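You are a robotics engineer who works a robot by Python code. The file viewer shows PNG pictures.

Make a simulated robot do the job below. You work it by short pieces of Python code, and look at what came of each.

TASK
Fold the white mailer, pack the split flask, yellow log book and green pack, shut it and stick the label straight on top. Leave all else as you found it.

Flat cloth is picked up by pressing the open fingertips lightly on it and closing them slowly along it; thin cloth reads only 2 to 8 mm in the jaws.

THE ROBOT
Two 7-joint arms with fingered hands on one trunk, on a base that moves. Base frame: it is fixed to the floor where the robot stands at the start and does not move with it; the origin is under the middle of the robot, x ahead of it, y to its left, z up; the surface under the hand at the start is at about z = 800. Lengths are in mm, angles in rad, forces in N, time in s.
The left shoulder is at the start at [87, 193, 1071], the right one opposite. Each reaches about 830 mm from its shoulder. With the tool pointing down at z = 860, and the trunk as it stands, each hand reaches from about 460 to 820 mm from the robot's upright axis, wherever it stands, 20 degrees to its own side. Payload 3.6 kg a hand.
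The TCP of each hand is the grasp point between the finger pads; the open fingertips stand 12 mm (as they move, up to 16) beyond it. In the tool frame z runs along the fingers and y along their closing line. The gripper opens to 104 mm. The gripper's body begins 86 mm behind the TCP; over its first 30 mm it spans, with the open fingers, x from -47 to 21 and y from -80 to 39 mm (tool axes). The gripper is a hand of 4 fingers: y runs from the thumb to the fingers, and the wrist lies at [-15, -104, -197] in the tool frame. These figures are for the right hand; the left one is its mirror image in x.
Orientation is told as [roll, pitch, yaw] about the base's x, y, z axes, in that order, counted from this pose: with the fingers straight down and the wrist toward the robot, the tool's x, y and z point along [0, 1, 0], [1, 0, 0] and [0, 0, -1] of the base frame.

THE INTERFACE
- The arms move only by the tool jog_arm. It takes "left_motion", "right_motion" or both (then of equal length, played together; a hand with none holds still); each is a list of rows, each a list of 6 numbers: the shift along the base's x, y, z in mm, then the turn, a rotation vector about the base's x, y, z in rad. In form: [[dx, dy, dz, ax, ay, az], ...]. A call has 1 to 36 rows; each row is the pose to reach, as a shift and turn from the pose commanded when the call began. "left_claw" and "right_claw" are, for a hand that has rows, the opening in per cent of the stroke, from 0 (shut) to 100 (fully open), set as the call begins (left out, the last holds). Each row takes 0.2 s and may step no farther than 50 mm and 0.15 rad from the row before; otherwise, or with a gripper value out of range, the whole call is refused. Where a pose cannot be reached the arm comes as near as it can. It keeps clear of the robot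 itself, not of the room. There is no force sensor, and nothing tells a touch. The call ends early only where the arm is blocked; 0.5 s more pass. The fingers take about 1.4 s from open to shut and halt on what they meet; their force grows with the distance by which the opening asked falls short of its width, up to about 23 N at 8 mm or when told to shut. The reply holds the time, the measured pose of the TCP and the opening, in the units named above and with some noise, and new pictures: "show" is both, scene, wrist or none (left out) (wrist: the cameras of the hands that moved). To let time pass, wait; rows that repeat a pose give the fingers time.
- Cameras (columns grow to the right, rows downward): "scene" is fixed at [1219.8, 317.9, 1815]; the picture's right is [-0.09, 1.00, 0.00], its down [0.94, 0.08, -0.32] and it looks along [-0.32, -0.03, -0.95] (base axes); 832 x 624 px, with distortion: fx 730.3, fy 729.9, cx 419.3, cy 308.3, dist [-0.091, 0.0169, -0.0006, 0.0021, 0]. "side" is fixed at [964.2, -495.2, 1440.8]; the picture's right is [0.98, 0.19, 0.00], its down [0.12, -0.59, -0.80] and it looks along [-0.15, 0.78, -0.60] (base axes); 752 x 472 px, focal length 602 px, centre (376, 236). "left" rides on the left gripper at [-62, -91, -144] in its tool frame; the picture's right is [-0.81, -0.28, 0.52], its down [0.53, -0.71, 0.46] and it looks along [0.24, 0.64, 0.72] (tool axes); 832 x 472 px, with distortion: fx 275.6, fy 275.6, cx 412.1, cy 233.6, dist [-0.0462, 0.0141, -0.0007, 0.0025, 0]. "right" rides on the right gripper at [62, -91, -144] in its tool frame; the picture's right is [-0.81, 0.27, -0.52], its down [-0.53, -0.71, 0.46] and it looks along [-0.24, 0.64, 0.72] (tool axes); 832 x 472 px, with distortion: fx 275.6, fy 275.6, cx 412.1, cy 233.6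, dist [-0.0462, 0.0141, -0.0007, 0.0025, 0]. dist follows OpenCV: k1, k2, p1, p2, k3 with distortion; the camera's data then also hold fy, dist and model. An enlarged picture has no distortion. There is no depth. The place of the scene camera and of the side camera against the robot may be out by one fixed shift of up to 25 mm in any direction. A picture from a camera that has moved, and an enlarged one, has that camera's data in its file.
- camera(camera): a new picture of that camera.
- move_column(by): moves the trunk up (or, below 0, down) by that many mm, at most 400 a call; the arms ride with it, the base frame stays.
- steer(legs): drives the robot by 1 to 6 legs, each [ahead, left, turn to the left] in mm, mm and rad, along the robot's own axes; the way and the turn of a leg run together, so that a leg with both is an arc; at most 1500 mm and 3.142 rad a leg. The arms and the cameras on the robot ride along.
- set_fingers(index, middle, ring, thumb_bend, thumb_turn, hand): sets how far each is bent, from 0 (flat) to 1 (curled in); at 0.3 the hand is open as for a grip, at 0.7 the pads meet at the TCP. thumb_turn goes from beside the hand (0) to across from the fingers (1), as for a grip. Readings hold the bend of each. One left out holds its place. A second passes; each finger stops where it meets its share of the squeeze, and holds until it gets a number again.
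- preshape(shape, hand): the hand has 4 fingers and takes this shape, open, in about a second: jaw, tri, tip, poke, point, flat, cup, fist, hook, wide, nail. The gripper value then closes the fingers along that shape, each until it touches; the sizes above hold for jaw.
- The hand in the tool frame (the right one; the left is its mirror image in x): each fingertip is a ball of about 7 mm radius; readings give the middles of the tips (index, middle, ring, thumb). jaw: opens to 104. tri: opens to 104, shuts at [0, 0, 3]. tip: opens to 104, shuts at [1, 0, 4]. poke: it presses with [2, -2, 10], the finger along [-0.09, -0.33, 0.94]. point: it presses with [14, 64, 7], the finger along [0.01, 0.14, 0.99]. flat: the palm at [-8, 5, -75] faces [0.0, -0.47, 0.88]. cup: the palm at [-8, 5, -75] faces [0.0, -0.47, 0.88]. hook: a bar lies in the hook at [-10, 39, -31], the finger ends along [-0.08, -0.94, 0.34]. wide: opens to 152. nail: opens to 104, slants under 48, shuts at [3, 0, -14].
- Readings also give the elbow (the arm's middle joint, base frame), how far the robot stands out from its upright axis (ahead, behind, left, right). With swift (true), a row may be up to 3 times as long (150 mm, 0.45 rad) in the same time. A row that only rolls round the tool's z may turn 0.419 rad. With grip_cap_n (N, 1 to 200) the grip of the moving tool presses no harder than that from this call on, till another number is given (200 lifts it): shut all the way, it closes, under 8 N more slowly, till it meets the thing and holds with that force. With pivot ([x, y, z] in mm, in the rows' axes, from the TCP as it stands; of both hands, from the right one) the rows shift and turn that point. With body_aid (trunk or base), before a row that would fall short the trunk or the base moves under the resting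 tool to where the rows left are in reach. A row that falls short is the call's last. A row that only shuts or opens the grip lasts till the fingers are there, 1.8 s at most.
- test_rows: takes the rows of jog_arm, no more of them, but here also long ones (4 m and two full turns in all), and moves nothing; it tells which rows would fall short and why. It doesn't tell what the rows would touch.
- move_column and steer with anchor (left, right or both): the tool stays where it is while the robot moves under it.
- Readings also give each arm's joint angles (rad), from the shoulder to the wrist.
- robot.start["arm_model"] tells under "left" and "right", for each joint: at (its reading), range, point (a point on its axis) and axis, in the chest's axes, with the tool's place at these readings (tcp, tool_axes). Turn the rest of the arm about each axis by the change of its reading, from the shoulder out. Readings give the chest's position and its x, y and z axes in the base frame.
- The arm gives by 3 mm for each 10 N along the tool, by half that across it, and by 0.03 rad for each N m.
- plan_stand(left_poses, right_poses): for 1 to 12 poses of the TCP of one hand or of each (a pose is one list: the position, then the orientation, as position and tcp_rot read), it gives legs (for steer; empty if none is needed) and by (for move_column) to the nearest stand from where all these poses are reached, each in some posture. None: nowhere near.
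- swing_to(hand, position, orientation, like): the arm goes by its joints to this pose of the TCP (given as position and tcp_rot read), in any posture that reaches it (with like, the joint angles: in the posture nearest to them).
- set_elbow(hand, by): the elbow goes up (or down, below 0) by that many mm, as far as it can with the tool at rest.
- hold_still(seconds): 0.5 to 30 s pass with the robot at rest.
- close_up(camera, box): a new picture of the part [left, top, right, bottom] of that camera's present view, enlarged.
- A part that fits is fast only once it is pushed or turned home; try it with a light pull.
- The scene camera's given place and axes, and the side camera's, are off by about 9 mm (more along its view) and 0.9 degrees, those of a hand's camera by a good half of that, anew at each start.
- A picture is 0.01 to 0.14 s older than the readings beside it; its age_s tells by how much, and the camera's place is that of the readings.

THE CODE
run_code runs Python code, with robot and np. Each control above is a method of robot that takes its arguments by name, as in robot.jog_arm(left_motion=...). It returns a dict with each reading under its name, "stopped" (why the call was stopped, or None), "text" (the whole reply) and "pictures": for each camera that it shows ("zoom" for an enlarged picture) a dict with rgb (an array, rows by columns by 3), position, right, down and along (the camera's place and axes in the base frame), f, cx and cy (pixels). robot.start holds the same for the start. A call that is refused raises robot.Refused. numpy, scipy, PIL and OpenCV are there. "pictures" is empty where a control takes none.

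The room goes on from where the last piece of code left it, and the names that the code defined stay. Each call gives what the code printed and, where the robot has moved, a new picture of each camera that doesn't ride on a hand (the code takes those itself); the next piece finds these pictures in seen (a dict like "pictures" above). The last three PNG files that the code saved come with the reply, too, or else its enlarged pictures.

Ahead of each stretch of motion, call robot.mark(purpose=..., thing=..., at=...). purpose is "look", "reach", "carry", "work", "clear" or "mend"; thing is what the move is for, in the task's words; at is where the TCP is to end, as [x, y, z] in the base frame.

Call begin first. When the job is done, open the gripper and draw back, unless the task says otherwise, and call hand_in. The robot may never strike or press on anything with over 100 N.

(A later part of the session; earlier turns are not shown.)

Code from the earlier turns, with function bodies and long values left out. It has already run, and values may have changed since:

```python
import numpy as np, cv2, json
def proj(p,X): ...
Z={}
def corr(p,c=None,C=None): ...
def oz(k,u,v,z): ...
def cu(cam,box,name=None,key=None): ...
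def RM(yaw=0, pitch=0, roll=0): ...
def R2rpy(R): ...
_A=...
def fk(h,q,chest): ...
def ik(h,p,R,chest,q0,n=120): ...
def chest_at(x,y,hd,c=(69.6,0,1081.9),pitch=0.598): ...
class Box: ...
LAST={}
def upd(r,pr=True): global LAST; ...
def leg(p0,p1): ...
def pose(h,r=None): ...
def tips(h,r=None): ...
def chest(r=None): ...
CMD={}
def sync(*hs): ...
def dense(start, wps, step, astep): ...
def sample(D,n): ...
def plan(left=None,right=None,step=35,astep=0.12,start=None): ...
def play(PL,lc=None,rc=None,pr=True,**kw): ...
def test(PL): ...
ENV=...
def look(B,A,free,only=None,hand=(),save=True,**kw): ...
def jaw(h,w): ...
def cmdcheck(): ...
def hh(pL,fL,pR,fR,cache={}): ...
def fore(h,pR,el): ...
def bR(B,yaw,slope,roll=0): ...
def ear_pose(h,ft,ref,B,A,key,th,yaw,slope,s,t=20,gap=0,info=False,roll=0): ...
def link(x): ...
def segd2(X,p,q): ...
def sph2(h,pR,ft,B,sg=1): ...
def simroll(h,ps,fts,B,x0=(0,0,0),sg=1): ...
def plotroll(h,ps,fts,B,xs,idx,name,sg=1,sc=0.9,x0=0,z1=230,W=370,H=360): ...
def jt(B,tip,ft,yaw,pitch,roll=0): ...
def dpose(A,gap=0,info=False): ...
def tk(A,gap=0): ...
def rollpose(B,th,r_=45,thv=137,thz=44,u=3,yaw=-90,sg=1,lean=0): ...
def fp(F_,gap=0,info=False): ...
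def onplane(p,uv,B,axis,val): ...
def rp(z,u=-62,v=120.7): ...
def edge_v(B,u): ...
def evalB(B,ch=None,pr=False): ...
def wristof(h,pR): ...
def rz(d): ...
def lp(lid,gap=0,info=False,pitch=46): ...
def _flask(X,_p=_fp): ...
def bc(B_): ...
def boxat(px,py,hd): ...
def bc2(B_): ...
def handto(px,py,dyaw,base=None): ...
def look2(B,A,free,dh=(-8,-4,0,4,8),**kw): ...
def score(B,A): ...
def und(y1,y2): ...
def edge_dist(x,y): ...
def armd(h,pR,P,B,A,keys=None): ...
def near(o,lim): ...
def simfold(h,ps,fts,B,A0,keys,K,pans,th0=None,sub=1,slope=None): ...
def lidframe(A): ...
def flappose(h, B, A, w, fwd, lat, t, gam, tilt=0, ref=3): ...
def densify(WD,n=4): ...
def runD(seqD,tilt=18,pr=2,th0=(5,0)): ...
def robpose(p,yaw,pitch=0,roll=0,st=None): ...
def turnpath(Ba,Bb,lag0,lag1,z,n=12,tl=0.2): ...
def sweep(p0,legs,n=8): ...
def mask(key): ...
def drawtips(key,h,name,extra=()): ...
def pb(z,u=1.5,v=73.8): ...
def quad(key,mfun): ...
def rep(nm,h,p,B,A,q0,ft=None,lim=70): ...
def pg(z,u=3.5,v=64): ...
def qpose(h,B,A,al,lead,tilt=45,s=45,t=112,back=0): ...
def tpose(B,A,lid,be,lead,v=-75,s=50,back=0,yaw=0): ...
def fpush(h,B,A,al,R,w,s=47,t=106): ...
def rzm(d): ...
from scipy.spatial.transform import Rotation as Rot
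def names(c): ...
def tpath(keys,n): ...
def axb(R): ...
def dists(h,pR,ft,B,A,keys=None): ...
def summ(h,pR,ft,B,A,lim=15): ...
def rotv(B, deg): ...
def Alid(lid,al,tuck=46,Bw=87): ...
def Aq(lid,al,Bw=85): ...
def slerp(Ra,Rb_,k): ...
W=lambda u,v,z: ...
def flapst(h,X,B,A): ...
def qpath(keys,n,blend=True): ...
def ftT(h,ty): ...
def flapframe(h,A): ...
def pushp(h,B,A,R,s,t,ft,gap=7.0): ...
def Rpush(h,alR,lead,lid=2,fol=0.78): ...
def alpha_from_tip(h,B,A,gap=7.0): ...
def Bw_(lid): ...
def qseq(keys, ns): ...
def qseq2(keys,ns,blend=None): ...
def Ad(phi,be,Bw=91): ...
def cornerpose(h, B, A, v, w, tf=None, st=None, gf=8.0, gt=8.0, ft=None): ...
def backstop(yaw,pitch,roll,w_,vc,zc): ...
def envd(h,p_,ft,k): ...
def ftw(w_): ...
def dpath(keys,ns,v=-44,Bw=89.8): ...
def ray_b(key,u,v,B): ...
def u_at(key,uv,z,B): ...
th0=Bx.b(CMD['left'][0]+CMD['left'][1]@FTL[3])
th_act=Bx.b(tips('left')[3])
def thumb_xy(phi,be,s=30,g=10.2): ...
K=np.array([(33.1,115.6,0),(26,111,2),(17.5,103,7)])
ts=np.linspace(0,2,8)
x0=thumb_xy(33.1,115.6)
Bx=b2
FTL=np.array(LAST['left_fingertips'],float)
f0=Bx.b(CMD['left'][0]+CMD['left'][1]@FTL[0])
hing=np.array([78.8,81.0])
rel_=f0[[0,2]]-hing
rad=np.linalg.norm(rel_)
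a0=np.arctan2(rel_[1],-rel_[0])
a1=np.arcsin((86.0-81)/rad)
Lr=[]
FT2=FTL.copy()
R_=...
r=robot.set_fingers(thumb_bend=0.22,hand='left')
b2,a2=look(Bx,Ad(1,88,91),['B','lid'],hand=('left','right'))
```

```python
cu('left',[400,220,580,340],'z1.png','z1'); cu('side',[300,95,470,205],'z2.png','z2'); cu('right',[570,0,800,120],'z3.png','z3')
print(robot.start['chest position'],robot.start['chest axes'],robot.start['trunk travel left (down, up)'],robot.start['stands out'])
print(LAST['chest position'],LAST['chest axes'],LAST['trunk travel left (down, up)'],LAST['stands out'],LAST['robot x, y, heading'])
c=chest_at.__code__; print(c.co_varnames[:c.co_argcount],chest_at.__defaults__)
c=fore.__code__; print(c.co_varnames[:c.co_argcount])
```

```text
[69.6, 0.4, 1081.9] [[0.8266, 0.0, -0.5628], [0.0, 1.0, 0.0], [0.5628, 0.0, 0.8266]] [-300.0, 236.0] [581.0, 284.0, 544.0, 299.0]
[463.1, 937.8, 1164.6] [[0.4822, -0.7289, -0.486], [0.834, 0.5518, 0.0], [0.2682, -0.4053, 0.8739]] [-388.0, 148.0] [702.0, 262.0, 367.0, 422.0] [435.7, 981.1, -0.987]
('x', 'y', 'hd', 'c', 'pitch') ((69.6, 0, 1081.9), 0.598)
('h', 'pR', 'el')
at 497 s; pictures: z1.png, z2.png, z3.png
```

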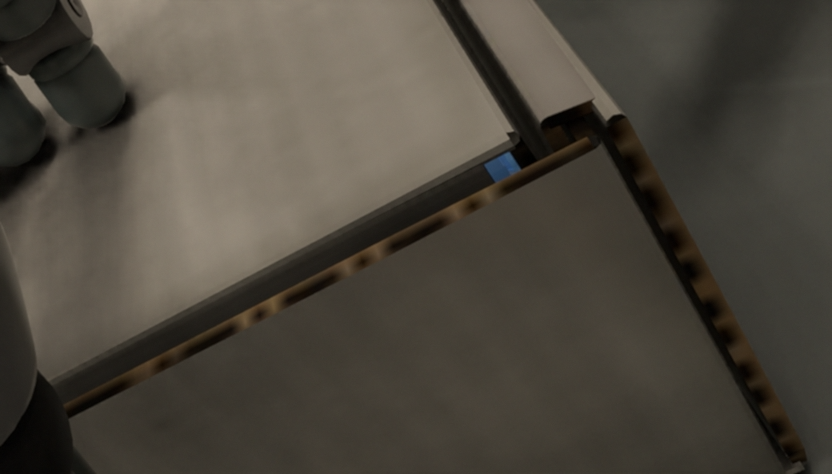

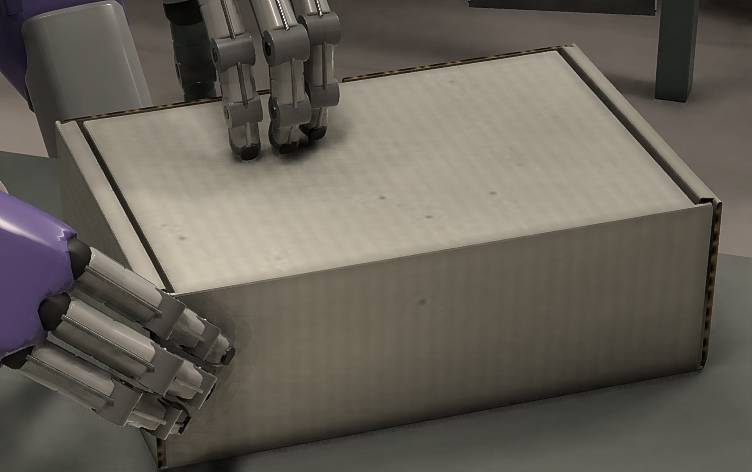

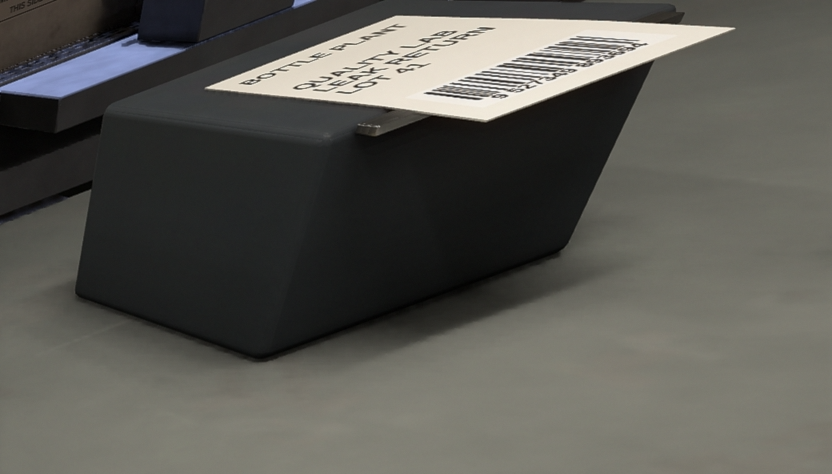

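```python
Bx=b2; AC=dict(a2); AC['tuck']=88
LNL=np.array([846.7,10.1,874.]); lh=np.radians(-7.2); la=np.array([np.cos(lh),np.sin(lh),0]); lb=np.array([np.sin(lh),-np.cos(lh),0])
def pickpose(psi,th,a_=10,b_=10): return (LNL+a_*la+b_*lb,RM(psi,th,0))
def iks(h,p_,ch,n=14,seed=0):
    rg=_A[h]['rg']; rs=np.random.default_rng(seed); out=[]
    for i in range(n):
        q0=np.array([1.6,0.5,-1.4,1.2,0.3,-1.0,1.3])+rs.normal(0,0.7,7); q0=np.clip(q0,rg[:,0]+.05,rg[:,1]-.05)
        q,e,an,P=ik(h,p_[0],p_[1],ch,q0)
        if e<2 and an<0.02: out.append((q,P))
    return out
for h,stands in (('right',[(700,955,-25),(760,948,-20),(640,960,-30)]),('left',[(720,952,-160),(790,945,-160),(790,945,-140),(700,955,-135)])):
    for st in stands:
        ch=chest_at(st[0],st[1],np.radians(st[2]))
        for psi,th in ((-75,58),(-95,58)):
            p_=pickpose(psi,th); S=iks(h,p_,ch,8)
            if not S: print(h,st,psi,'none',round(edge_dist(st[0],st[1])),np.round(ch[0])); continue
            rows=[]
            for q,P in S:
                d_=armd(h,p_,P,Bx,AC); rows.append((round(P[3][2]),P[3].round().tolist(),round(min(d_[k] for k in('lid','oR','bR','B','oL'))),round(d_['guide']),q.round(1).tolist()))
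            rows.sort(); print(h,st,psi,'d',round(np.linalg.norm(wristof(h,p_)-S[0][1][1])),rows[0][1:],rows[-1][1:])
```

```text
right (700, 955, -25) -75 d 581 ([704.0, 479.0, 963.0], 5, 101, [3.0, 2.1, -2.3, 0.7, -1.5, -0.3, 2.8]) ([716.0, 460.0, 1019.0], 37, 92, [2.5, 1.9, -2.6, 0.7, -1.0, -0.6, 3.0])
right (700, 955, -25) -95 d 574 ([869.0, 511.0, 902.0], -45, 200, [1.1, 0.8, 1.6, 0.8, 2.8, -0.0, 3.0]) ([800.0, 449.0, 1060.0], 83, 148, [0.1, 1.6, -0.8, 0.8, 0.1, -0.9, 2.8])
right (760, 948, -20) -75 d 578 ([735.0, 491.0, 943.0], -5, 112, [3.0, 2.2, -2.0, 0.8, 1.1, 0.2, 0.0]) ([726.0, 481.0, 976.0], 15, 105, [2.7, 2.1, -2.2, 0.8, -1.6, -0.4, 3.0])
right (760, 948, -20) -95 d 563 ([748.0, 483.0, 949.0], 2, 157, [3.0, 2.2, -2.2, 0.9, -0.8, -0.6, 2.0]) ([838.0, 442.0, 1077.0], 99, 156, [0.8, 1.7, -1.7, 0.9, 0.1, -0.9, 3.0])
right (640, 960, -30) -75 d 588 ([713.0, 457.0, 1024.0], 40, 90, [-0.2, 1.5, -0.0, 0.6, -0.7, -0.6, 3.0]) ([713.0, 457.0, 1024.0], 40, 90, [-0.2, 1.5, -0.0, 0.6, -0.7, -0.6, 3.0])
right (640, 960, -30) -95 d 590 ([849.0, 505.0, 952.0], 5, 188, [1.5, 0.9, 1.8, 0.6, 2.2, -0.3, 3.0]) ([799.0, 464.0, 1037.0], 68, 154, [-1.0, 1.8, 0.1, 0.6, 0.5, -0.8, 2.8])
left (720, 952, -160) -75 none 302 [ 790.  949. 1082.]
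left (720, 952, -160) -95 none 302 [ 790.  949. 1082.]
left (790, 945, -160) -75 none 302 [ 860.  942. 1082.]
left (790, 945, -160) -95 none 302 [ 860.  942. 1082.]
left (790, 945, -140) -75 none 302 [ 860.  942. 1082.]
left (790, 945, -140) -95 none 302 [ 860.  942. 1082.]
left (700, 955, -135) -75 none 303 [ 770.  952. 1082.]
left (700, 955, -135) -95 none 303 [ 770.  952. 1082.]
at 497 s; pictures: none, as the robot has not moved
```

```python
def ev(h,st,p_,B,A,n=8,ch=None):
    ch=chest_at(*st) if ch is None else ch
    S=iks(h,p_,ch,n)
    if not S: return 'none'
    rows=[]
    for q,P in S:
        d_=armd(h,p_,P,B,A); rows.append((round(P[3][2]),P[3].round().tolist(),round(min(d_[k] for k in('lid','oR','bR','B','oL'))),round(d_['guide']),q.round(1).tolist()))
    rows.sort(); return 'd %d'%round(np.linalg.norm(wristof(h,p_)-S[0][1][1])),rows[0][1:],rows[-1][1:]
for h,stands in (('right',[(700,955,-25),(760,948,-30),(820,940,-40)]),('left',[(720,952,-160),(790,945,-160),(790,945,-140),(700,955,-135)])):
    for st in stands:
        for psi,th in ((-75,58),(-95,58)):
            print(h,st,psi,ev(h,st,pickpose(psi,th),Bx,AC))
```

```text
right (700, 955, -25) -75 ('d 571', ([646.0, 456.0, 958.0], 10, 79, [1.0, 1.2, -0.4, 0.9, -1.0, -0.5, 2.3]), ([688.0, 431.0, 1050.0], 57, 71, [2.2, 1.2, -2.6, 0.9, -0.5, -0.8, 2.9]))
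right (700, 955, -25) -95 ('d 576', ([853.0, 508.0, 936.0], -11, 191, [1.6, 0.4, 1.4, 0.8, 2.3, -0.2, 3.0]), ([726.0, 434.0, 1034.0], 64, 122, [2.1, 1.1, -2.3, 0.8, -0.0, -1.0, 2.4]))
right (760, 948, -30) -75 ('d 560', ([651.0, 456.0, 967.0], 13, 79, [0.9, 1.2, -0.4, 1.0, -1.0, -0.5, 2.4]), ([692.0, 429.0, 1057.0], 61, 71, [2.3, 1.3, -2.6, 1.0, 2.6, 0.8, -0.3]))
right (760, 948, -30) -95 ('d 561', ([866.0, 511.0, 896.0], -51, 200, [1.5, 0.4, 1.2, 1.0, 2.6, -0.0, 3.0]), ([724.0, 426.0, 1044.0], 70, 117, [2.1, 1.2, -2.3, 1.0, -0.1, -1.0, 2.4]))
right (820, 940, -40) -75 ('d 558', ([663.0, 467.0, 946.0], -1, 89, [1.1, 1.1, -0.4, 1.0, -1.1, -0.4, 2.3]), ([682.0, 436.0, 1041.0], 51, 72, [2.1, 1.2, -2.2, 1.0, -0.7, -0.7, 2.8]))
right (820, 940, -40) -95 ('d 555', ([702.0, 461.0, 936.0], -11, 140, [1.2, 1.0, -0.6, 1.0, -0.7, -0.8, 1.8]), ([735.0, 425.0, 1054.0], 76, 119, [2.2, 1.0, -2.4, 1.0, -0.1, -1.0, 2.5]))
left (720, 952, -160) -75 ('d 565', ([865.0, 487.0, 982.0], 35, 157, [2.9, 2.0, -2.5, 0.9, -0.7, -0.7, 2.2]), ([802.0, 444.0, 1071.0], 83, 123, [0.5, 1.7, -1.2, 0.9, -0.1, -0.9, 2.9]))
left (720, 952, -160) -95 none
left (790, 945, -160) -75 ('d 549', ([904.0, 452.0, 1034.0], 86, 157, [2.6, 1.7, -2.6, 1.0, -0.3, -1.0, 2.4]), ([829.0, 427.0, 1090.0], 97, 125, [-0.2, 1.8, -0.5, 1.0, 0.1, -1.0, 2.8]))
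left (790, 945, -160) -95 ('d 558', ([946.0, 490.0, 974.0], 30, 225, [2.9, 2.0, -2.4, 1.0, -1.2, -0.4, 2.6]), ([916.0, 455.0, 1056.0], 108, 203, [2.0, 1.7, -2.3, 1.0, -0.8, -0.8, 3.0]))
left (790, 945, -140) -75 ('d 556', ([755.0, 502.0, 892.0], -55, 144, [1.5, 0.3, 1.2, 1.0, 2.6, -0.0, 3.0]), ([918.0, 438.0, 1046.0], 98, 158, [2.1, 1.2, -2.3, 1.0, -0.1, -1.0, 2.4]))
left (790, 945, -140) -95 ('d 555', ([987.0, 481.0, 968.0], 36, 235, [0.9, 1.2, -0.4, 1.0, -0.9, -0.5, 2.3]), ([951.0, 446.0, 1059.0], 114, 211, [2.3, 1.3, -2.6, 1.0, 2.6, 0.8, -0.3]))
left (700, 955, -135) -75 ('d 571', ([750.0, 500.0, 894.0], -54, 142, [1.4, 0.5, 1.0, 0.9, 2.8, -0.0, 3.0]), ([868.0, 460.0, 1038.0], 77, 148, [2.1, 1.2, -2.3, 0.8, -0.2, -0.9, 2.5]))
left (700, 955, -135) -95 ('d 580', ([915.0, 498.0, 966.0], 19, 219, [1.1, 1.2, -0.5, 0.8, -1.5, -0.3, 2.8]), ([898.0, 473.0, 1030.0], 84, 204, [2.0, 1.3, -2.2, 0.8, 2.2, 0.7, -0.1]))
at 497 s; pictures: none, as the robot has not moved
```

```python
Bf=Box(818,476,-57,802.3)
def placepose(B,psi_pick,th_rel,tau,a_=10,b_=10,gap=0):
    # label frame: x along (barcode->text), y left, z up; hand relative to label as at the pick, with pitch th_rel
    Rl=rzm(B.hd)@Rot.from_rotvec([np.radians(tau),0,0]).as_matrix()
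    Rrel=RM(psi_pick+7.2,th_rel,0)
    edge=B.w(-58,-18-38,83.5+gap)
    p_=edge+Rl@np.array([a_,76-b_,0])
    return (p_,Rl@Rrel)
CHH=lambda st,hi: chest_at(*st,(56.5,0,1165.6),0.507) if hi else chest_at(*st)
for st in [(790,950,-145),(740,955,-150),(740,955,-130)]:
  for hi in (1,0):
    ch=CHH(st,hi); print('STAND',st,hi)
    print('  pick',ev('left',st,pickpose(-75,60),Bf,AC,6,ch))
    for th_rel,tau in ((90,25),(60,5)):
        p_=placepose(Bf,-75,th_rel,tau)
        print('  place',th_rel,Bf.b(p_[0]).round(),wristof('left',p_).round(),summ('left',p_,jaw('left',0),Bf,AC,20),ev('left',st,p_,Bf,AC,6,ch))
```

```text
STAND (790, 950, -145) 1
  pick ('d 599', ([860.0, 475.0, 1006.0], 18, 154, [1.1, 0.9, -0.6, 0.4, -1.0, -0.8, 2.4]), ([841.0, 458.0, 1042.0], 30, 143, [1.6, 0.9, -2.3, 0.4, 0.0, -0.9, 2.7]))
  place 90 [-48.   4. 111.] [942. 686. 899.] F:thumb1 14; F:flange 1; eFL:flange 2; lid:thumb2 8; lid:flange 5; tuck:thumb1 12; tuck:flange 8; dL:flange 7; oL:flange -3; bL:flange -3; iL:flange -1 ('d 284', ([1035.0, 509.0, 1108.0], 54, 393, [-0.2, 1.5, -1.0, 2.4, -1.7, -2.0, 2.1]), ([1040.0, 514.0, 1109.0], 56, 401, [-0.4, 1.5, -0.8, 2.4, -1.7, -2.0, 2.1]))
  place 60 [-48.  10.  89.] [938. 695. 918.] F:thumb1 5; F:flange 6; eFL:flange 8; lid:index_tip 0; lid:index3 8; lid:thumb3 -10; lid:palm 10; tuck:thumb1 2; tuck:palm 10; dL:thumb1 20; dL:palm 10; oL:flange 2; bL:flange 3; iL:flange 5 ('d 263', ([1022.0, 498.0, 1113.0], 63, 377, [0.6, 1.5, -1.9, 2.4, -1.5, -2.0, 2.2]), ([1035.0, 508.0, 1116.0], 66, 394, [-0.5, 1.5, -0.8, 2.4, -1.6, -2.0, 2.2]))
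STAND (790, 950, -145) 0
  pick ('d 558', ([932.0, 473.0, 948.0], 1, 176, [0.9, 1.1, -0.3, 1.0, -0.7, -0.9, 1.9]), ([903.0, 439.0, 1045.0], 46, 157, [2.1, 1.3, -2.3, 1.0, -0.1, -1.0, 2.5]))
  place 90 [-48.   4. 111.] [942. 686. 899.] F:thumb1 14; F:flange 1; eFL:flange 2; lid:thumb2 8; lid:flange 5; tuck:thumb1 12; tuck:flange 8; dL:flange 7; oL:flange -3; bL:flange -3; iL:flange -1 none
  place 60 [-48.  10.  89.] [938. 695. 918.] F:thumb1 5; F:flange 6; eFL:flange 8; lid:index_tip 0; lid:index3 8; lid:thumb3 -10; lid:palm 10; tuck:thumb1 2; tuck:palm 10; dL:thumb1 20; dL:palm 10; oL:flange 2; bL:flange 3; iL:flange 5 none
STAND (740, 955, -150) 1
  pick ('d 601', ([819.0, 476.0, 1013.0], 13, 143, [1.0, 1.0, -0.6, 0.4, -1.1, -0.7, 2.6]), ([799.0, 463.0, 1037.0], 21, 133, [1.4, 1.1, -2.4, 0.4, 0.1, -0.8, 2.9]))
  place 90 [-48.   4. 111.] [942. 686. 899.] F:thumb1 14; F:flange 1; eFL:flange 2; lid:thumb2 8; lid:flange 5; tuck:thumb1 12; tuck:flange 8; dL:flange 7; oL:flange -3; bL:flange -3; iL:flange -1 none
  place 60 [-48.  10.  89.] [938. 695. 918.] F:thumb1 5; F:flange 6; eFL:flange 8; lid:index_tip 0; lid:index3 8; lid:thumb3 -10; lid:palm 10; tuck:thumb1 2; tuck:palm 10; dL:thumb1 20; dL:palm 10; oL:flange 2; bL:flange 3; iL:flange 5 none
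STAND (740, 955, -150) 0
  pick ('d 562', ([880.0, 458.0, 1029.0], 33, 155, [1.2, 1.5, -1.3, 0.9, -0.4, -0.9, 2.5]), ([846.0, 444.0, 1060.0], 40, 141, [-0.7, 1.8, 0.3, 0.9, -0.1, -1.0, 2.7]))
  place 90 [-48.   4. 111.] [942. 686. 899.] F:thumb1 14; F:flange 1; eFL:flange 2; lid:thumb2 8; lid:flange 5; tuck:thumb1 12; tuck:flange 8; dL:flange 7; oL:flange -3; bL:flange -3; iL:flange -1 none
  place 60 [-48.  10.  89.] [938. 695. 918.] F:thumb1 5; F:flange 6; eFL:flange 8; lid:index_tip 0; lid:index3 8; lid:thumb3 -10; lid:palm 10; tuck:thumb1 2; tuck:palm 10; dL:thumb1 20; dL:palm 10; oL:flange 2; bL:flange 3; iL:flange 5 none
STAND (740, 955, -130) 1
  pick none
  place 90 [-48.   4. 111.] [942. 686. 899.] F:thumb1 14; F:flange 1; eFL:flange 2; lid:thumb2 8; lid:flange 5; tuck:thumb1 12; tuck:flange 8; dL:flange 7; oL:flange -3; bL:flange -3; iL:flange -1 ('d 290', ([1079.0, 573.0, 1128.0], 67, 464, [-0.1, 1.6, -1.0, 2.3, -1.7, -1.7, 2.2]), ([1080.0, 575.0, 1128.0], 68, 465, [1.5, 1.6, -2.6, 2.3, -1.7, -1.7, 2.2]))
  place 60 [-48.  10.  89.] [938. 695. 918.] F:thumb1 5; F:flange 6; eFL:flange 8; lid:index_tip 0; lid:index3 8; lid:thumb3 -10; lid:palm 10; tuck:thumb1 2; tuck:palm 10; dL:thumb1 20; dL:palm 10; oL:flange 2; bL:flange 3; iL:flange 5 ('d 269', ([1074.0, 567.0, 1139.0], 78, 459, [-0.1, 1.6, -1.0, 2.4, -1.5, -1.7, 2.3]), ([1092.0, 589.0, 1139.0], 81, 476, [1.5, 1.6, -2.6, 2.4, -1.6, -1.6, 2.3]))
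STAND (740, 955, -130) 0
  pick ('d 579', ([898.0, 489.0, 938.0], -9, 172, [1.4, 0.9, -0.6, 0.8, -0.9, -0.7, 1.9]), ([885.0, 460.0, 1024.0], 31, 157, [2.0, 0.9, -2.2, 0.8, -0.2, -0.9, 2.4]))
  place 90 [-48.   4. 111.] [942. 686. 899.] F:thumb1 14; F:flange 1; eFL:flange 2; lid:thumb2 8; lid:flange 5; tuck:thumb1 12; tuck:flange 8; dL:flange 7; oL:flange -3; bL:flange -3; iL:flange -1 none
  place 60 [-48.  10.  89.] [938. 695. 918.] F:thumb1 5; F:flange 6; eFL:flange 8; lid:index_tip 0; lid:index3 8; lid:thumb3 -10; lid:palm 10; tuck:thumb1 2; tuck:palm 10; dL:thumb1 20; dL:palm 10; oL:flange 2; bL:flange 3; iL:flange 5 none
at 497 s; pictures: none, as the robot has not moved
```

```python
def rob(p,yaw,pitch,roll=0,st=None):
    x,y,hd_=LAST['robot x, y, heading'] if st is None else (st[0],st[1],np.radians(st[2]))
    Rz_=rzm(np.degrees(hd_)); return (np.array([x,y,0])+Rz_@np.array(p,float),RM(np.degrees(hd_)+yaw,pitch,roll))
RR=rob((450,-200,1060),15,25)
c_=CMD['right']
Rw=[(c_[0]+Bx.R@np.array([11,-10,12]),c_[1],14),(c_[0]+Bx.R@np.array([-5,-22,100]),slerp(c_[1],RR[1],0.3)),RR]
PR={'right':sample(dense(c_,Rw,35,0.12),11)}
cl=CMD['left']; PLr=[(cl[0]+np.array([0,0,z_]),cl[1]) for z_ in np.minimum(np.array([2,4,7,11,16,22,28,33,36,38,38]),38)]
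prev=c_
for p2,pl_ in zip(PR['right'],PLr):
    print(p2[0].round(),round(np.linalg.norm(p2[0]-prev[0])),round(Rot.from_matrix(p2[1]@prev[1].T).magnitude(),2),summ('right',p2,jaw('right',80),Bx,AC,12),round(envd('right',p2,jaw('right',80),'guide')),round(hh(pl_,np.array(LAST['left_fingertips']),p2,jaw('right',80)))); prev=p2
```

```text
[698. 409. 870.] 13 0.0 B:index_tip 4; B:index3 9; eBR:middle_tip 8; eBR:index3 11; lid:index_tip 10; lid:index3 11; dR:index_tip 10; oR:middle_tip 5; oR:index3 9; bR:index3 11; iR:index_tip 7; iR:index3 9 73 95
[694. 406. 889.] 19 0.05 B:index_tip 7; eBR:index_tip 9; lid:index_tip 7; dR:index_tip 9; oR:middle_tip 6; oR:index3 10; bR:index_tip 6; bR:index3 11; iR:index_tip 6; iR:index3 11 79 97
[687. 409. 919.] 31 0.1  91 96
[681. 411. 950.] 31 0.1  94 98
[664. 420. 971.] 29 0.1  108 104
[640. 433. 986.] 31 0.1  121 114
[ 615.  445. 1001.] 31 0.1  140 119
[ 590.  458. 1015.] 31 0.1  160 126
[ 566.  470. 1030.] 31 0.1  185 125
[ 541.  483. 1045.] 31 0.1  211 126
[ 517.  495. 1060.] 31 0.1  240 131
at 497 s; pictures: none, as the robot has not moved
```

```python
Rw=[(c_[0]+Bx.R@np.array([17,-12,6]),c_[1],14),(c_[0]+Bx.R@np.array([8,-26,95]),slerp(c_[1],RR[1],0.3)),RR]
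PR={'right':sample(dense(c_,Rw,35,0.12),12)}
for p2 in PR['right'][:5]: print(summ('right',p2,jaw('right',80),Bx,AC,10),round(envd('right',p2,jaw('right',80),'guide')))
PLr=[(cl[0]+np.array([0,0,z_]),cl[1]) for z_ in [2,4,7,12,19,28,38,48,56,62,66,68]]
robot.mark(purpose='clear',thing='white mailer',at=[float(x) for x in PLr[-1][0]])
play({'left':PLr,'right':PR['right']})
b2,a2=look(Bx,AC,['B','lid'],hand=('left','right'))
cu('left',[380,260,620,420],'c.png','z1')
```

```text
B:index_tip 6; oR:middle_tip 7; iR:index_tip 9 71
 66
 82
 82
 88
t 498.6 rows 12
  left [719.  551.4 917.2] err [  1.2  -1.2 -31.2] [-0.   0.3 -0.1] w 84.3 bend [0.5, 0.5, 0.51, 0.27, 1.0] q [1.7, 0.48, -1.49, 2.14, 0.24, -1.64, 1.5] el [883.5, 869.4, 1047.9]
  right [644.5 416.8 980.8] err [127.6 -78.6 -79.2] [29.4 -5.3  9. ] w 81.5 bend [0.39, 0.39, 0.39, 0.38, 0.99] q [2.71, 0.78, -2.56, 1.77, -0.52, 0.13, 3.01] el [250.9, 533.9, 1271.3]
box [791.9 523.  802.3] -61.52 tilt [0. 0.] {'F': 87.0, 'eFL': 90, 'B': 91.9, 'eBL': 90, 'eBR': 90, 'eFR': 90, 'lid': 87.8, 'dL': 87.5, 'dR': 87.5, 'tuck': 88, 'oL': 87.2, 'iL': 180, 'bL': 76, 'oR': 89.8, 'iR': 179.8, 'bR': 80} cost 70 n 811
at 499 s; pictures: scene, side, a.png, b.png, c.png
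```

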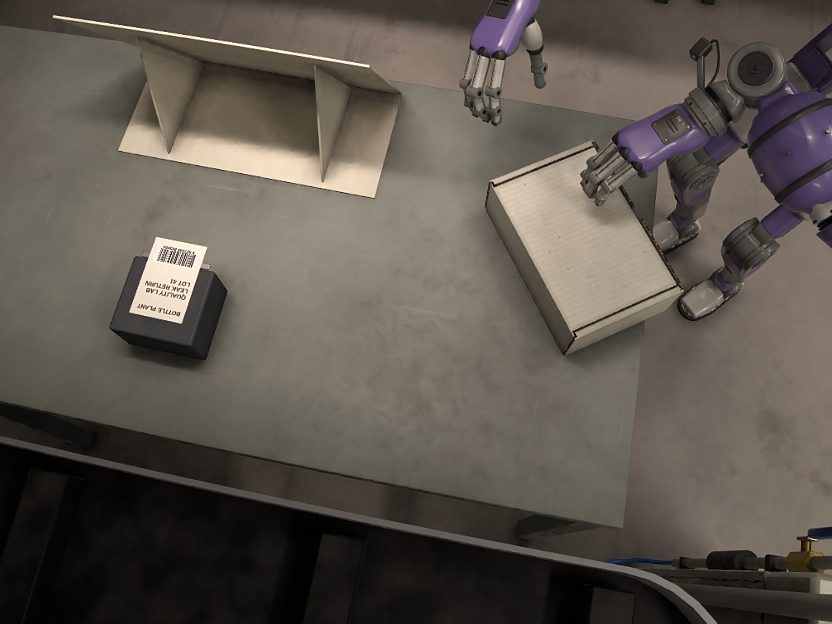

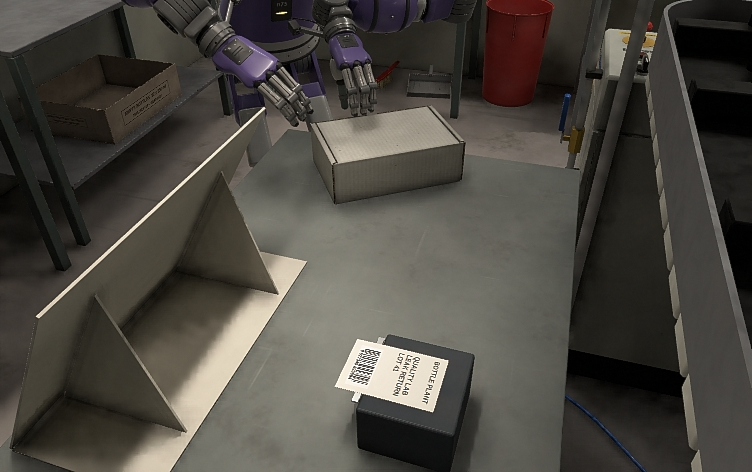

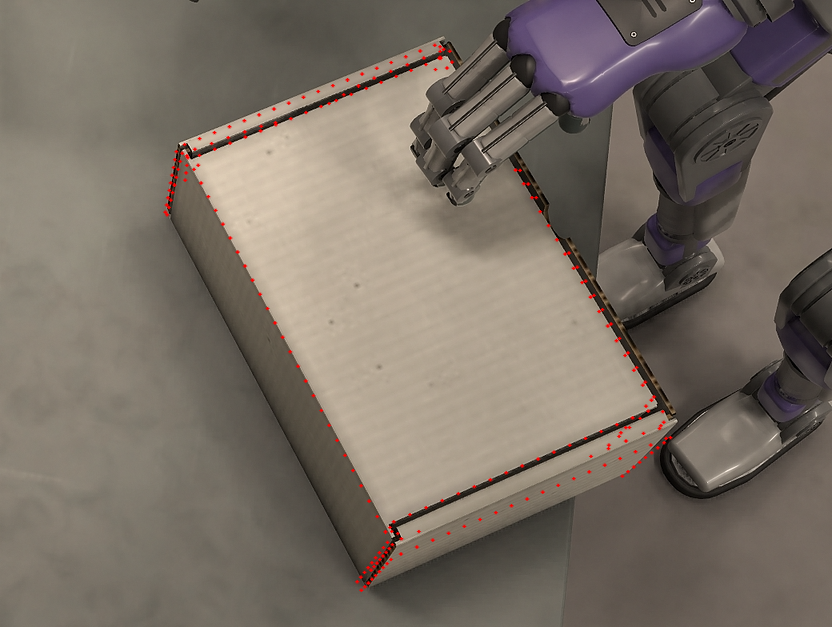

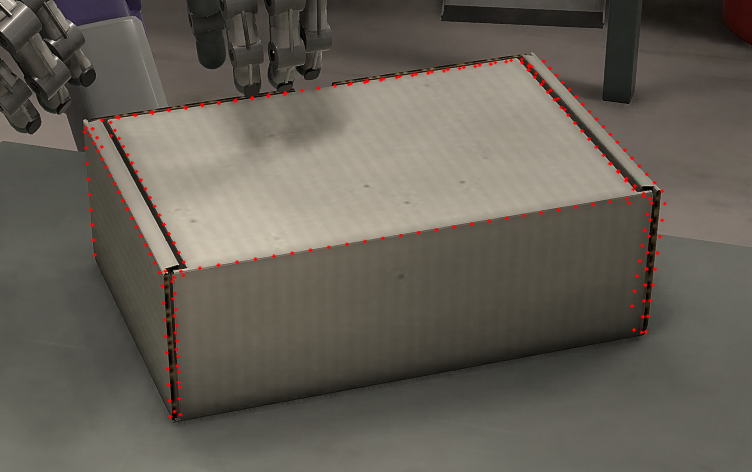

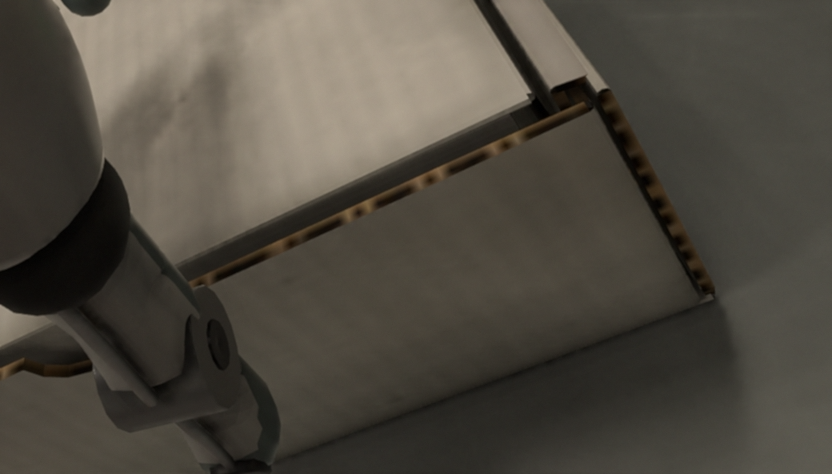

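```python
print(LAST['text'][:400]); sync()
Bx=b2; AC=dict(a2)
c_=CMD['right']; print(c_[0],LAST['right_tcp_rot'])
def tq(PL):
    import io,contextlib
    with contextlib.redirect_stdout(io.StringIO()): r=test(PL)
    return r['text'].split('\n')[0][:260]
for nm,tgt,mid in [('direct',RR,None),('p45',rob((450,-200,1060),15,45),None),('p45 r20',rob((450,-200,1060),20,45,20),None),('p60',rob((430,-220,1060),10,55,10),None),('shift first',RR,(RR[0],c_[1]))]:
    wps=[tgt] if mid is None else [mid,tgt]
    PLx=plan(right=wps,step=35,astep=0.11); print(nm,len(PLx['right']),tq(PLx))
```

```text
time: 498.6
left_position: [719.0, 551.4, 917.2]
left_tcp_rot: [-0.001, -0.348, -1.026]
left_gripper_width: 84.3
left_shape: fingers
left_bend: [0.5, 0.5, 0.51, 0.27, 1.0]
left_fingertips: [[-6.0, 33.5, 5.0], [11.3, 33.8, 2.6], [27.0, 32.2, 0.3], [5.5, -66.4, -1.2]]
left_joint angles: [1.703, 0.478, -1.494, 2.138, 0.236, -1.639, 1.504]
left_elbow: [883.5, 869.4, 1047.9]
right_position: [644.5, 416
[644.5 416.8 980.8] [0.468, -0.165, -0.706]
direct 5 right hand would fall short: row 1, 2, 3, 4, 5 (row 1: joint 3, 7 at its end (1 is at the shoulder); short by 32.0 mm and 0.105 rad; the last pose is in reach with the trunk moved by -100.0 mm; with body_aid the robot looks for a place from which the rows are 
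p45 8 right hand would fall short: row 1, 2, 3, 4, 5, 6, 7, 8 (row 1: joint 3, 7 at its end (1 is at the shoulder); short by 19.0 mm and 0.087 rad; the last pose is in reach with the trunk moved by 100.0 mm; with body_aid the robot looks for a place from which the r
p45 r20 6 right hand would fall short: row 1, 2, 3, 4, 5, 6 (row 1: joint 3, 7 at its end (1 is at the shoulder); short by 25.0 mm and 0.087 rad; the last pose is in reach with the trunk moved by 50.0 mm; with body_aid the robot looks for a place from which the rows are
p60 9 right hand would fall short: row 1, 2, 3, 4, 5, 6, 7, 8, 9 (row 1: joint 3, 7 at its end (1 is at the shoulder); short by 20.0 mm and 0.087 rad; the last pose is in reach with the trunk moved by 100.0 mm; with body_aid the robot looks for a place from which th
shift first 10 right hand would fall short: row 1, 2, 3, 4, 5, 6, 7, 8, 9, 10 (row 1: joint 3, 7 at its end (1 is at the shoulder); short by 24.0 mm and 0.017 rad; the last pose is in reach with the trunk moved by -100.0 mm; with body_aid the robot looks for a place from whi
at 499 s; pictures: scene, side
```

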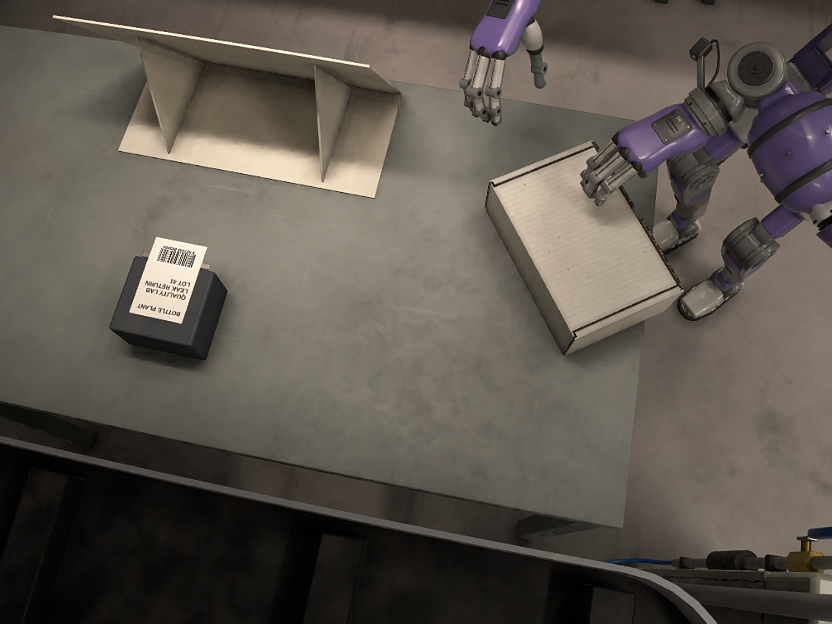

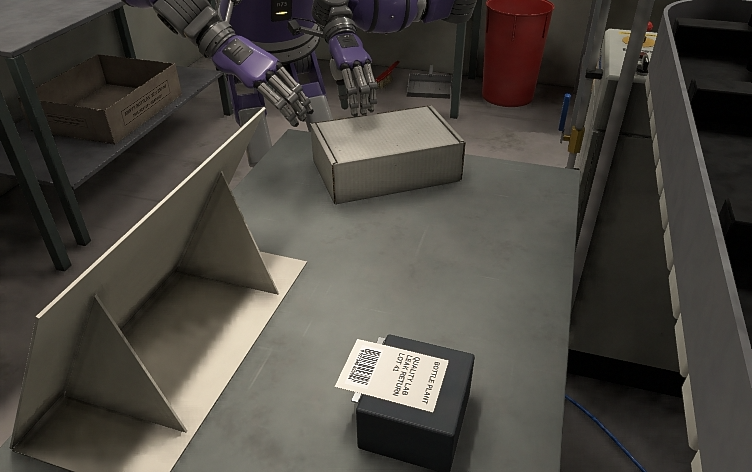

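```python
cmdcheck()
chN=chest(); qn=np.array(LAST['right_joint angles']); print(qn)
ftR=np.array(LAST['right_fingertips']); ftL=np.array(LAST['left_fingertips'])
def swingcheck(h,qa,qb,ft,B,A,ch,oth=None):
    out=[]
    for k in np.linspace(0,1,11):
        q=qa+(qb-qa)*k; x,Rx,P,AX=fk(h,q,ch); p_=(x,Rx)
        d_,N,X,r=dists(h,p_,ft,B,A,['lid','B','oR','oL','F'])
        out.append((x.round().tolist(),round(min(v.min() for v in d_.values())),round((ENV['guide'](X)-r).min()),round(hh(oth[0],oth[1],p_,ft)) if oth else 0))
    return out
for tgt in (RR,rob((450,-200,1060),20,25,15)):
  for seed in ([2.2,0.6,-1.6,2.0,0.5,-1.2,1.5],[2.0,0.7,-1.7,2.0,0.1,-1.0,2.0]):
    q,e,an,P=ik('right',*tgt,chN,np.array(seed)); print(q.round(2),round(e),P[3].round())
    for o_ in swingcheck('right',qn,q,ftR,Bx,AC,chN,(pose('left'),ftL))[::2]: print('   ',o_)
```

```text
left true-mine [-0.7  0.1  0.3]
right true-mine [ 2.3  1.9 -2.2]
[ 2.7  0.8 -2.6  1.8 -0.5  0.1  3. ]
[ 2.3  1.5 -1.6  2.5  0.8 -1.   1.1] 25 [  85.  600. 1164.]
    ([644.0, 417.0, 979.0], 95, 104, 122)
    ([672.0, 437.0, 1027.0], 115, 132, 86)
    ([664.0, 437.0, 1067.0], 148, 141, 95)
    ([629.0, 434.0, 1086.0], 172, 151, 125)
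    ([575.0, 443.0, 1082.0], 190, 180, 138)
    ([511.0, 472.0, 1063.0], 217, 226, 149)
[ 2.5  1.5 -1.8  2.5  0.8 -1.   1.1] 25 [  85.  601. 1168.]
    ([644.0, 417.0, 979.0], 95, 104, 122)
    ([666.0, 432.0, 1028.0], 118, 127, 94)
    ([657.0, 431.0, 1068.0], 151, 136, 104)
    ([622.0, 429.0, 1087.0], 176, 150, 132)
    ([571.0, 441.0, 1083.0], 193, 180, 140)
    ([511.0, 472.0, 1063.0], 217, 226, 149)
[ 2.2  1.6 -1.6  2.5  1.1 -0.7  0.9] 0 [  64.  625. 1156.]
    ([644.0, 417.0, 979.0], 95, 104, 122)
    ([664.0, 440.0, 1019.0], 112, 132, 90)
    ([652.0, 443.0, 1055.0], 141, 142, 97)
    ([617.0, 444.0, 1072.0], 165, 155, 124)
    ([570.0, 459.0, 1072.0], 183, 186, 129)
    ([517.0, 495.0, 1060.0], 209, 235, 130)
[ 2.4  1.6 -1.8  2.5  1.1 -0.7  0.9] 0 [  64.  625. 1155.]
    ([644.0, 417.0, 979.0], 95, 104, 122)
    ([658.0, 434.0, 1022.0], 116, 126, 98)
    ([644.0, 435.0, 1057.0], 146, 136, 107)
    ([611.0, 438.0, 1074.0], 170, 153, 133)
    ([566.0, 456.0, 1073.0], 186, 186, 134)
    ([517.0, 495.0, 1060.0], 209, 235, 130)
at 499 s; pictures: scene, side
```

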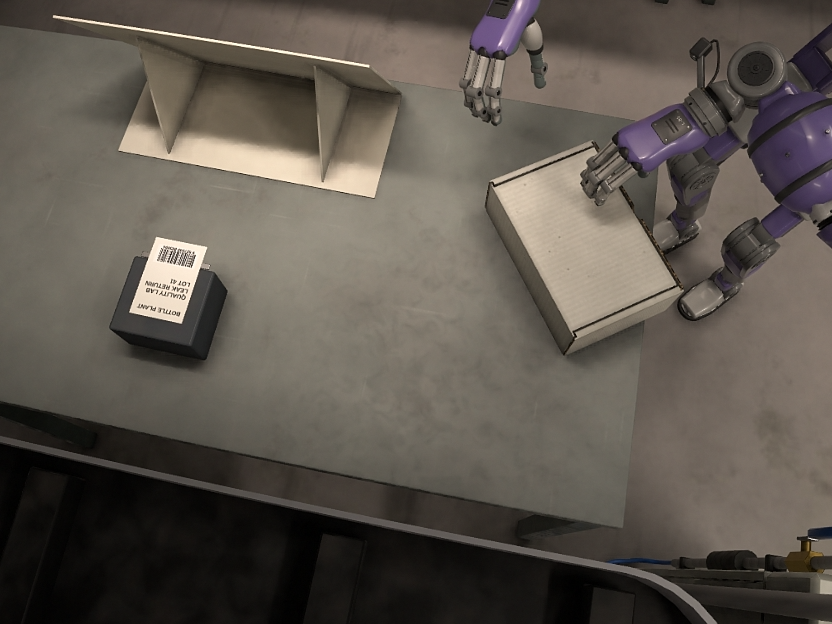

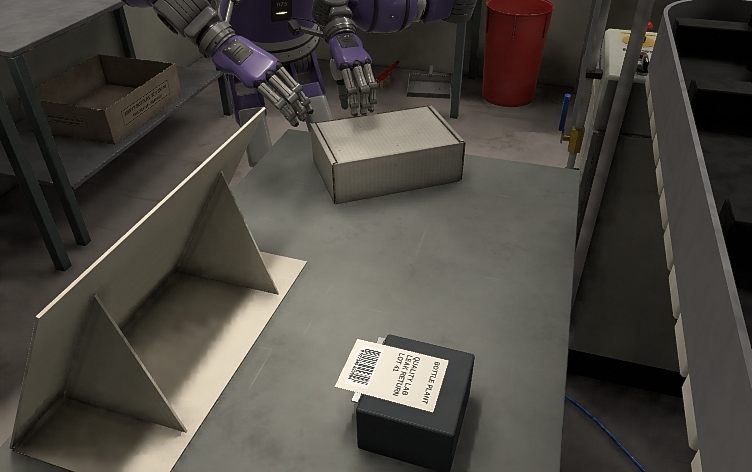

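```python
RR=rob((520,-170,1050),10,25)
q,e,an,P=ik('right',*RR,chN,np.array([2.3,0.8,-1.7,2.0,0.5,-1.0,1.4])); print(q.round(2),round(e),P[3].round(),RR[0].round())
for o_ in swingcheck('right',qn,q,ftR,Bx,AC,chN,(pose('left'),ftL))[::2]: print('   ',o_)
print(R2rpy(pose('right')[1]),LAST['right_tcp_rot'],R2rpy(RR[1]))
```

```text
[ 2.3  1.2 -1.7  2.4  0.7 -1.1  1.3] 0 [ 159.  544. 1185.] [ 581.  453. 1050.]
    ([644.0, 417.0, 979.0], 95, 104, 122)
    ([682.0, 434.0, 1021.0], 108, 129, 82)
    ([689.0, 435.0, 1055.0], 133, 140, 80)
    ([671.0, 431.0, 1071.0], 149, 141, 95)
    ([633.0, 435.0, 1067.0], 155, 149, 103)
    ([581.0, 453.0, 1050.0], 166, 177, 99)
[ 0.5 -0.2 -0.7] [0.468, -0.165, -0.706] [ 0.  -0.4 -0.8]
at 499 s; pictures: none, as the robot has not moved
```

```python
robot.mark(purpose='clear',thing='white mailer',at=[float(x) for x in RR[0]])
r=robot.swing_to(hand='right',position=[float(x) for x in RR[0]],orientation=[float(x) for x in R2rpy(RR[1])],like=[float(x) for x in q]); upd(r); sync()
print(r['text'][-300:])
```

```text
t 501.0 stopped None
  left [719.0, 551.4, 917.4] [-0.1, -19.9, -58.7] w 84.0 q [1.72, 0.48, -1.5, 2.14, 0.24, -1.64, 1.51] el [880.5, 869.5, 1051.4]
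  right [581.5, 452.1, 1050.5] [-0.1, -25.0, -46.4] w 81.5 q [2.28, 1.18, -1.66, 2.37, 0.68, -1.09, 1.27] el [156.4, 542.2, 1178.7]
]
right_elbow: [156.4, 542.2, 1178.7]
trunk travel left (down, up): [-388.0, 148.0]
robot x, y, heading: [435.7, 981.1, -0.987]
stands out: [584.0, 262.0, 369.0, 533.0]
chest position: [463.9, 936.8, 1162.3]
chest axes: [[0.4811, -0.7272, -0.4896], [0.834, 0.5518, -0.0001], [0.2702, -0.4083, 0.872]]
at 501 s; pictures: scene, side
```

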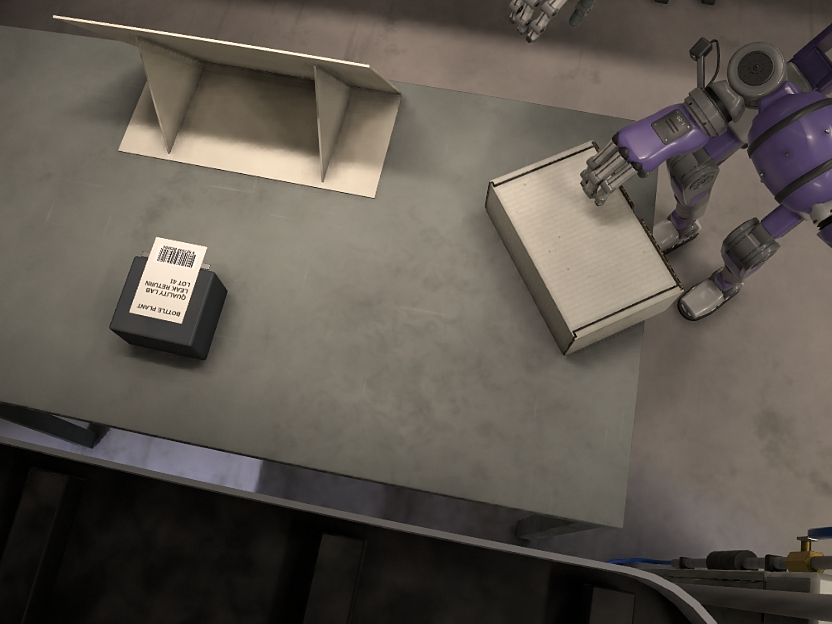

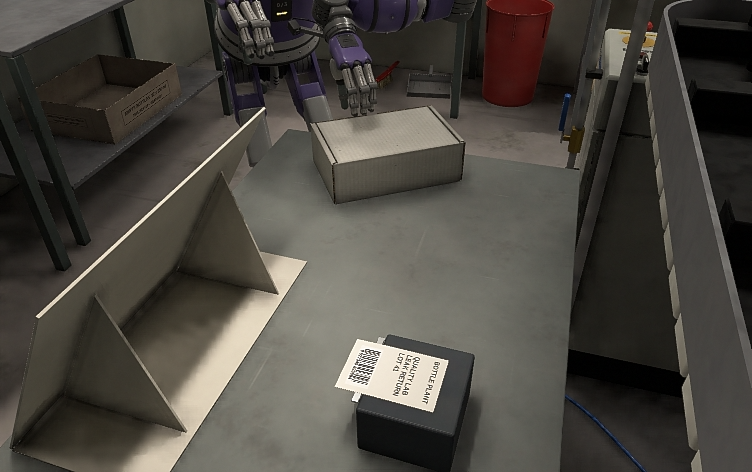

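```python
Z['lr']=Z['z3']
cu('scene',[125,225,235,335],'z1.png','ls'); cu('side',[325,325,465,420],'z2.png','ld')
for nm,X in dict(nl=(846.7,10.1,874),nr=(837.3,-64.9,874),fl=(959.4,-4.2,874),fr=(950.2,-79.4,874)).items():
    print(nm,[np.round(proj(corr(Z[k]),np.array(X,float)),0).tolist() for k in ('ls','ld','lr')])
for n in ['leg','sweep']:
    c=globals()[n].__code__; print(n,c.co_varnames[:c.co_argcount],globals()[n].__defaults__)
print(leg((435.7,981.1,-56.55),(520,1030,-110)))
```

```text
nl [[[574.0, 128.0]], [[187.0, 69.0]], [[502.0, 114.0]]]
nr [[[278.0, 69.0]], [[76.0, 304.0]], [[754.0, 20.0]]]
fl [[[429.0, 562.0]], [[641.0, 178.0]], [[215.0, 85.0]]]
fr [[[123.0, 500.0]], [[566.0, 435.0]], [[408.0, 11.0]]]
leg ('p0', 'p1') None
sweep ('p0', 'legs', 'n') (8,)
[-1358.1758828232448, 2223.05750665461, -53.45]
at 501 s; pictures: z1.png, z2.png
```

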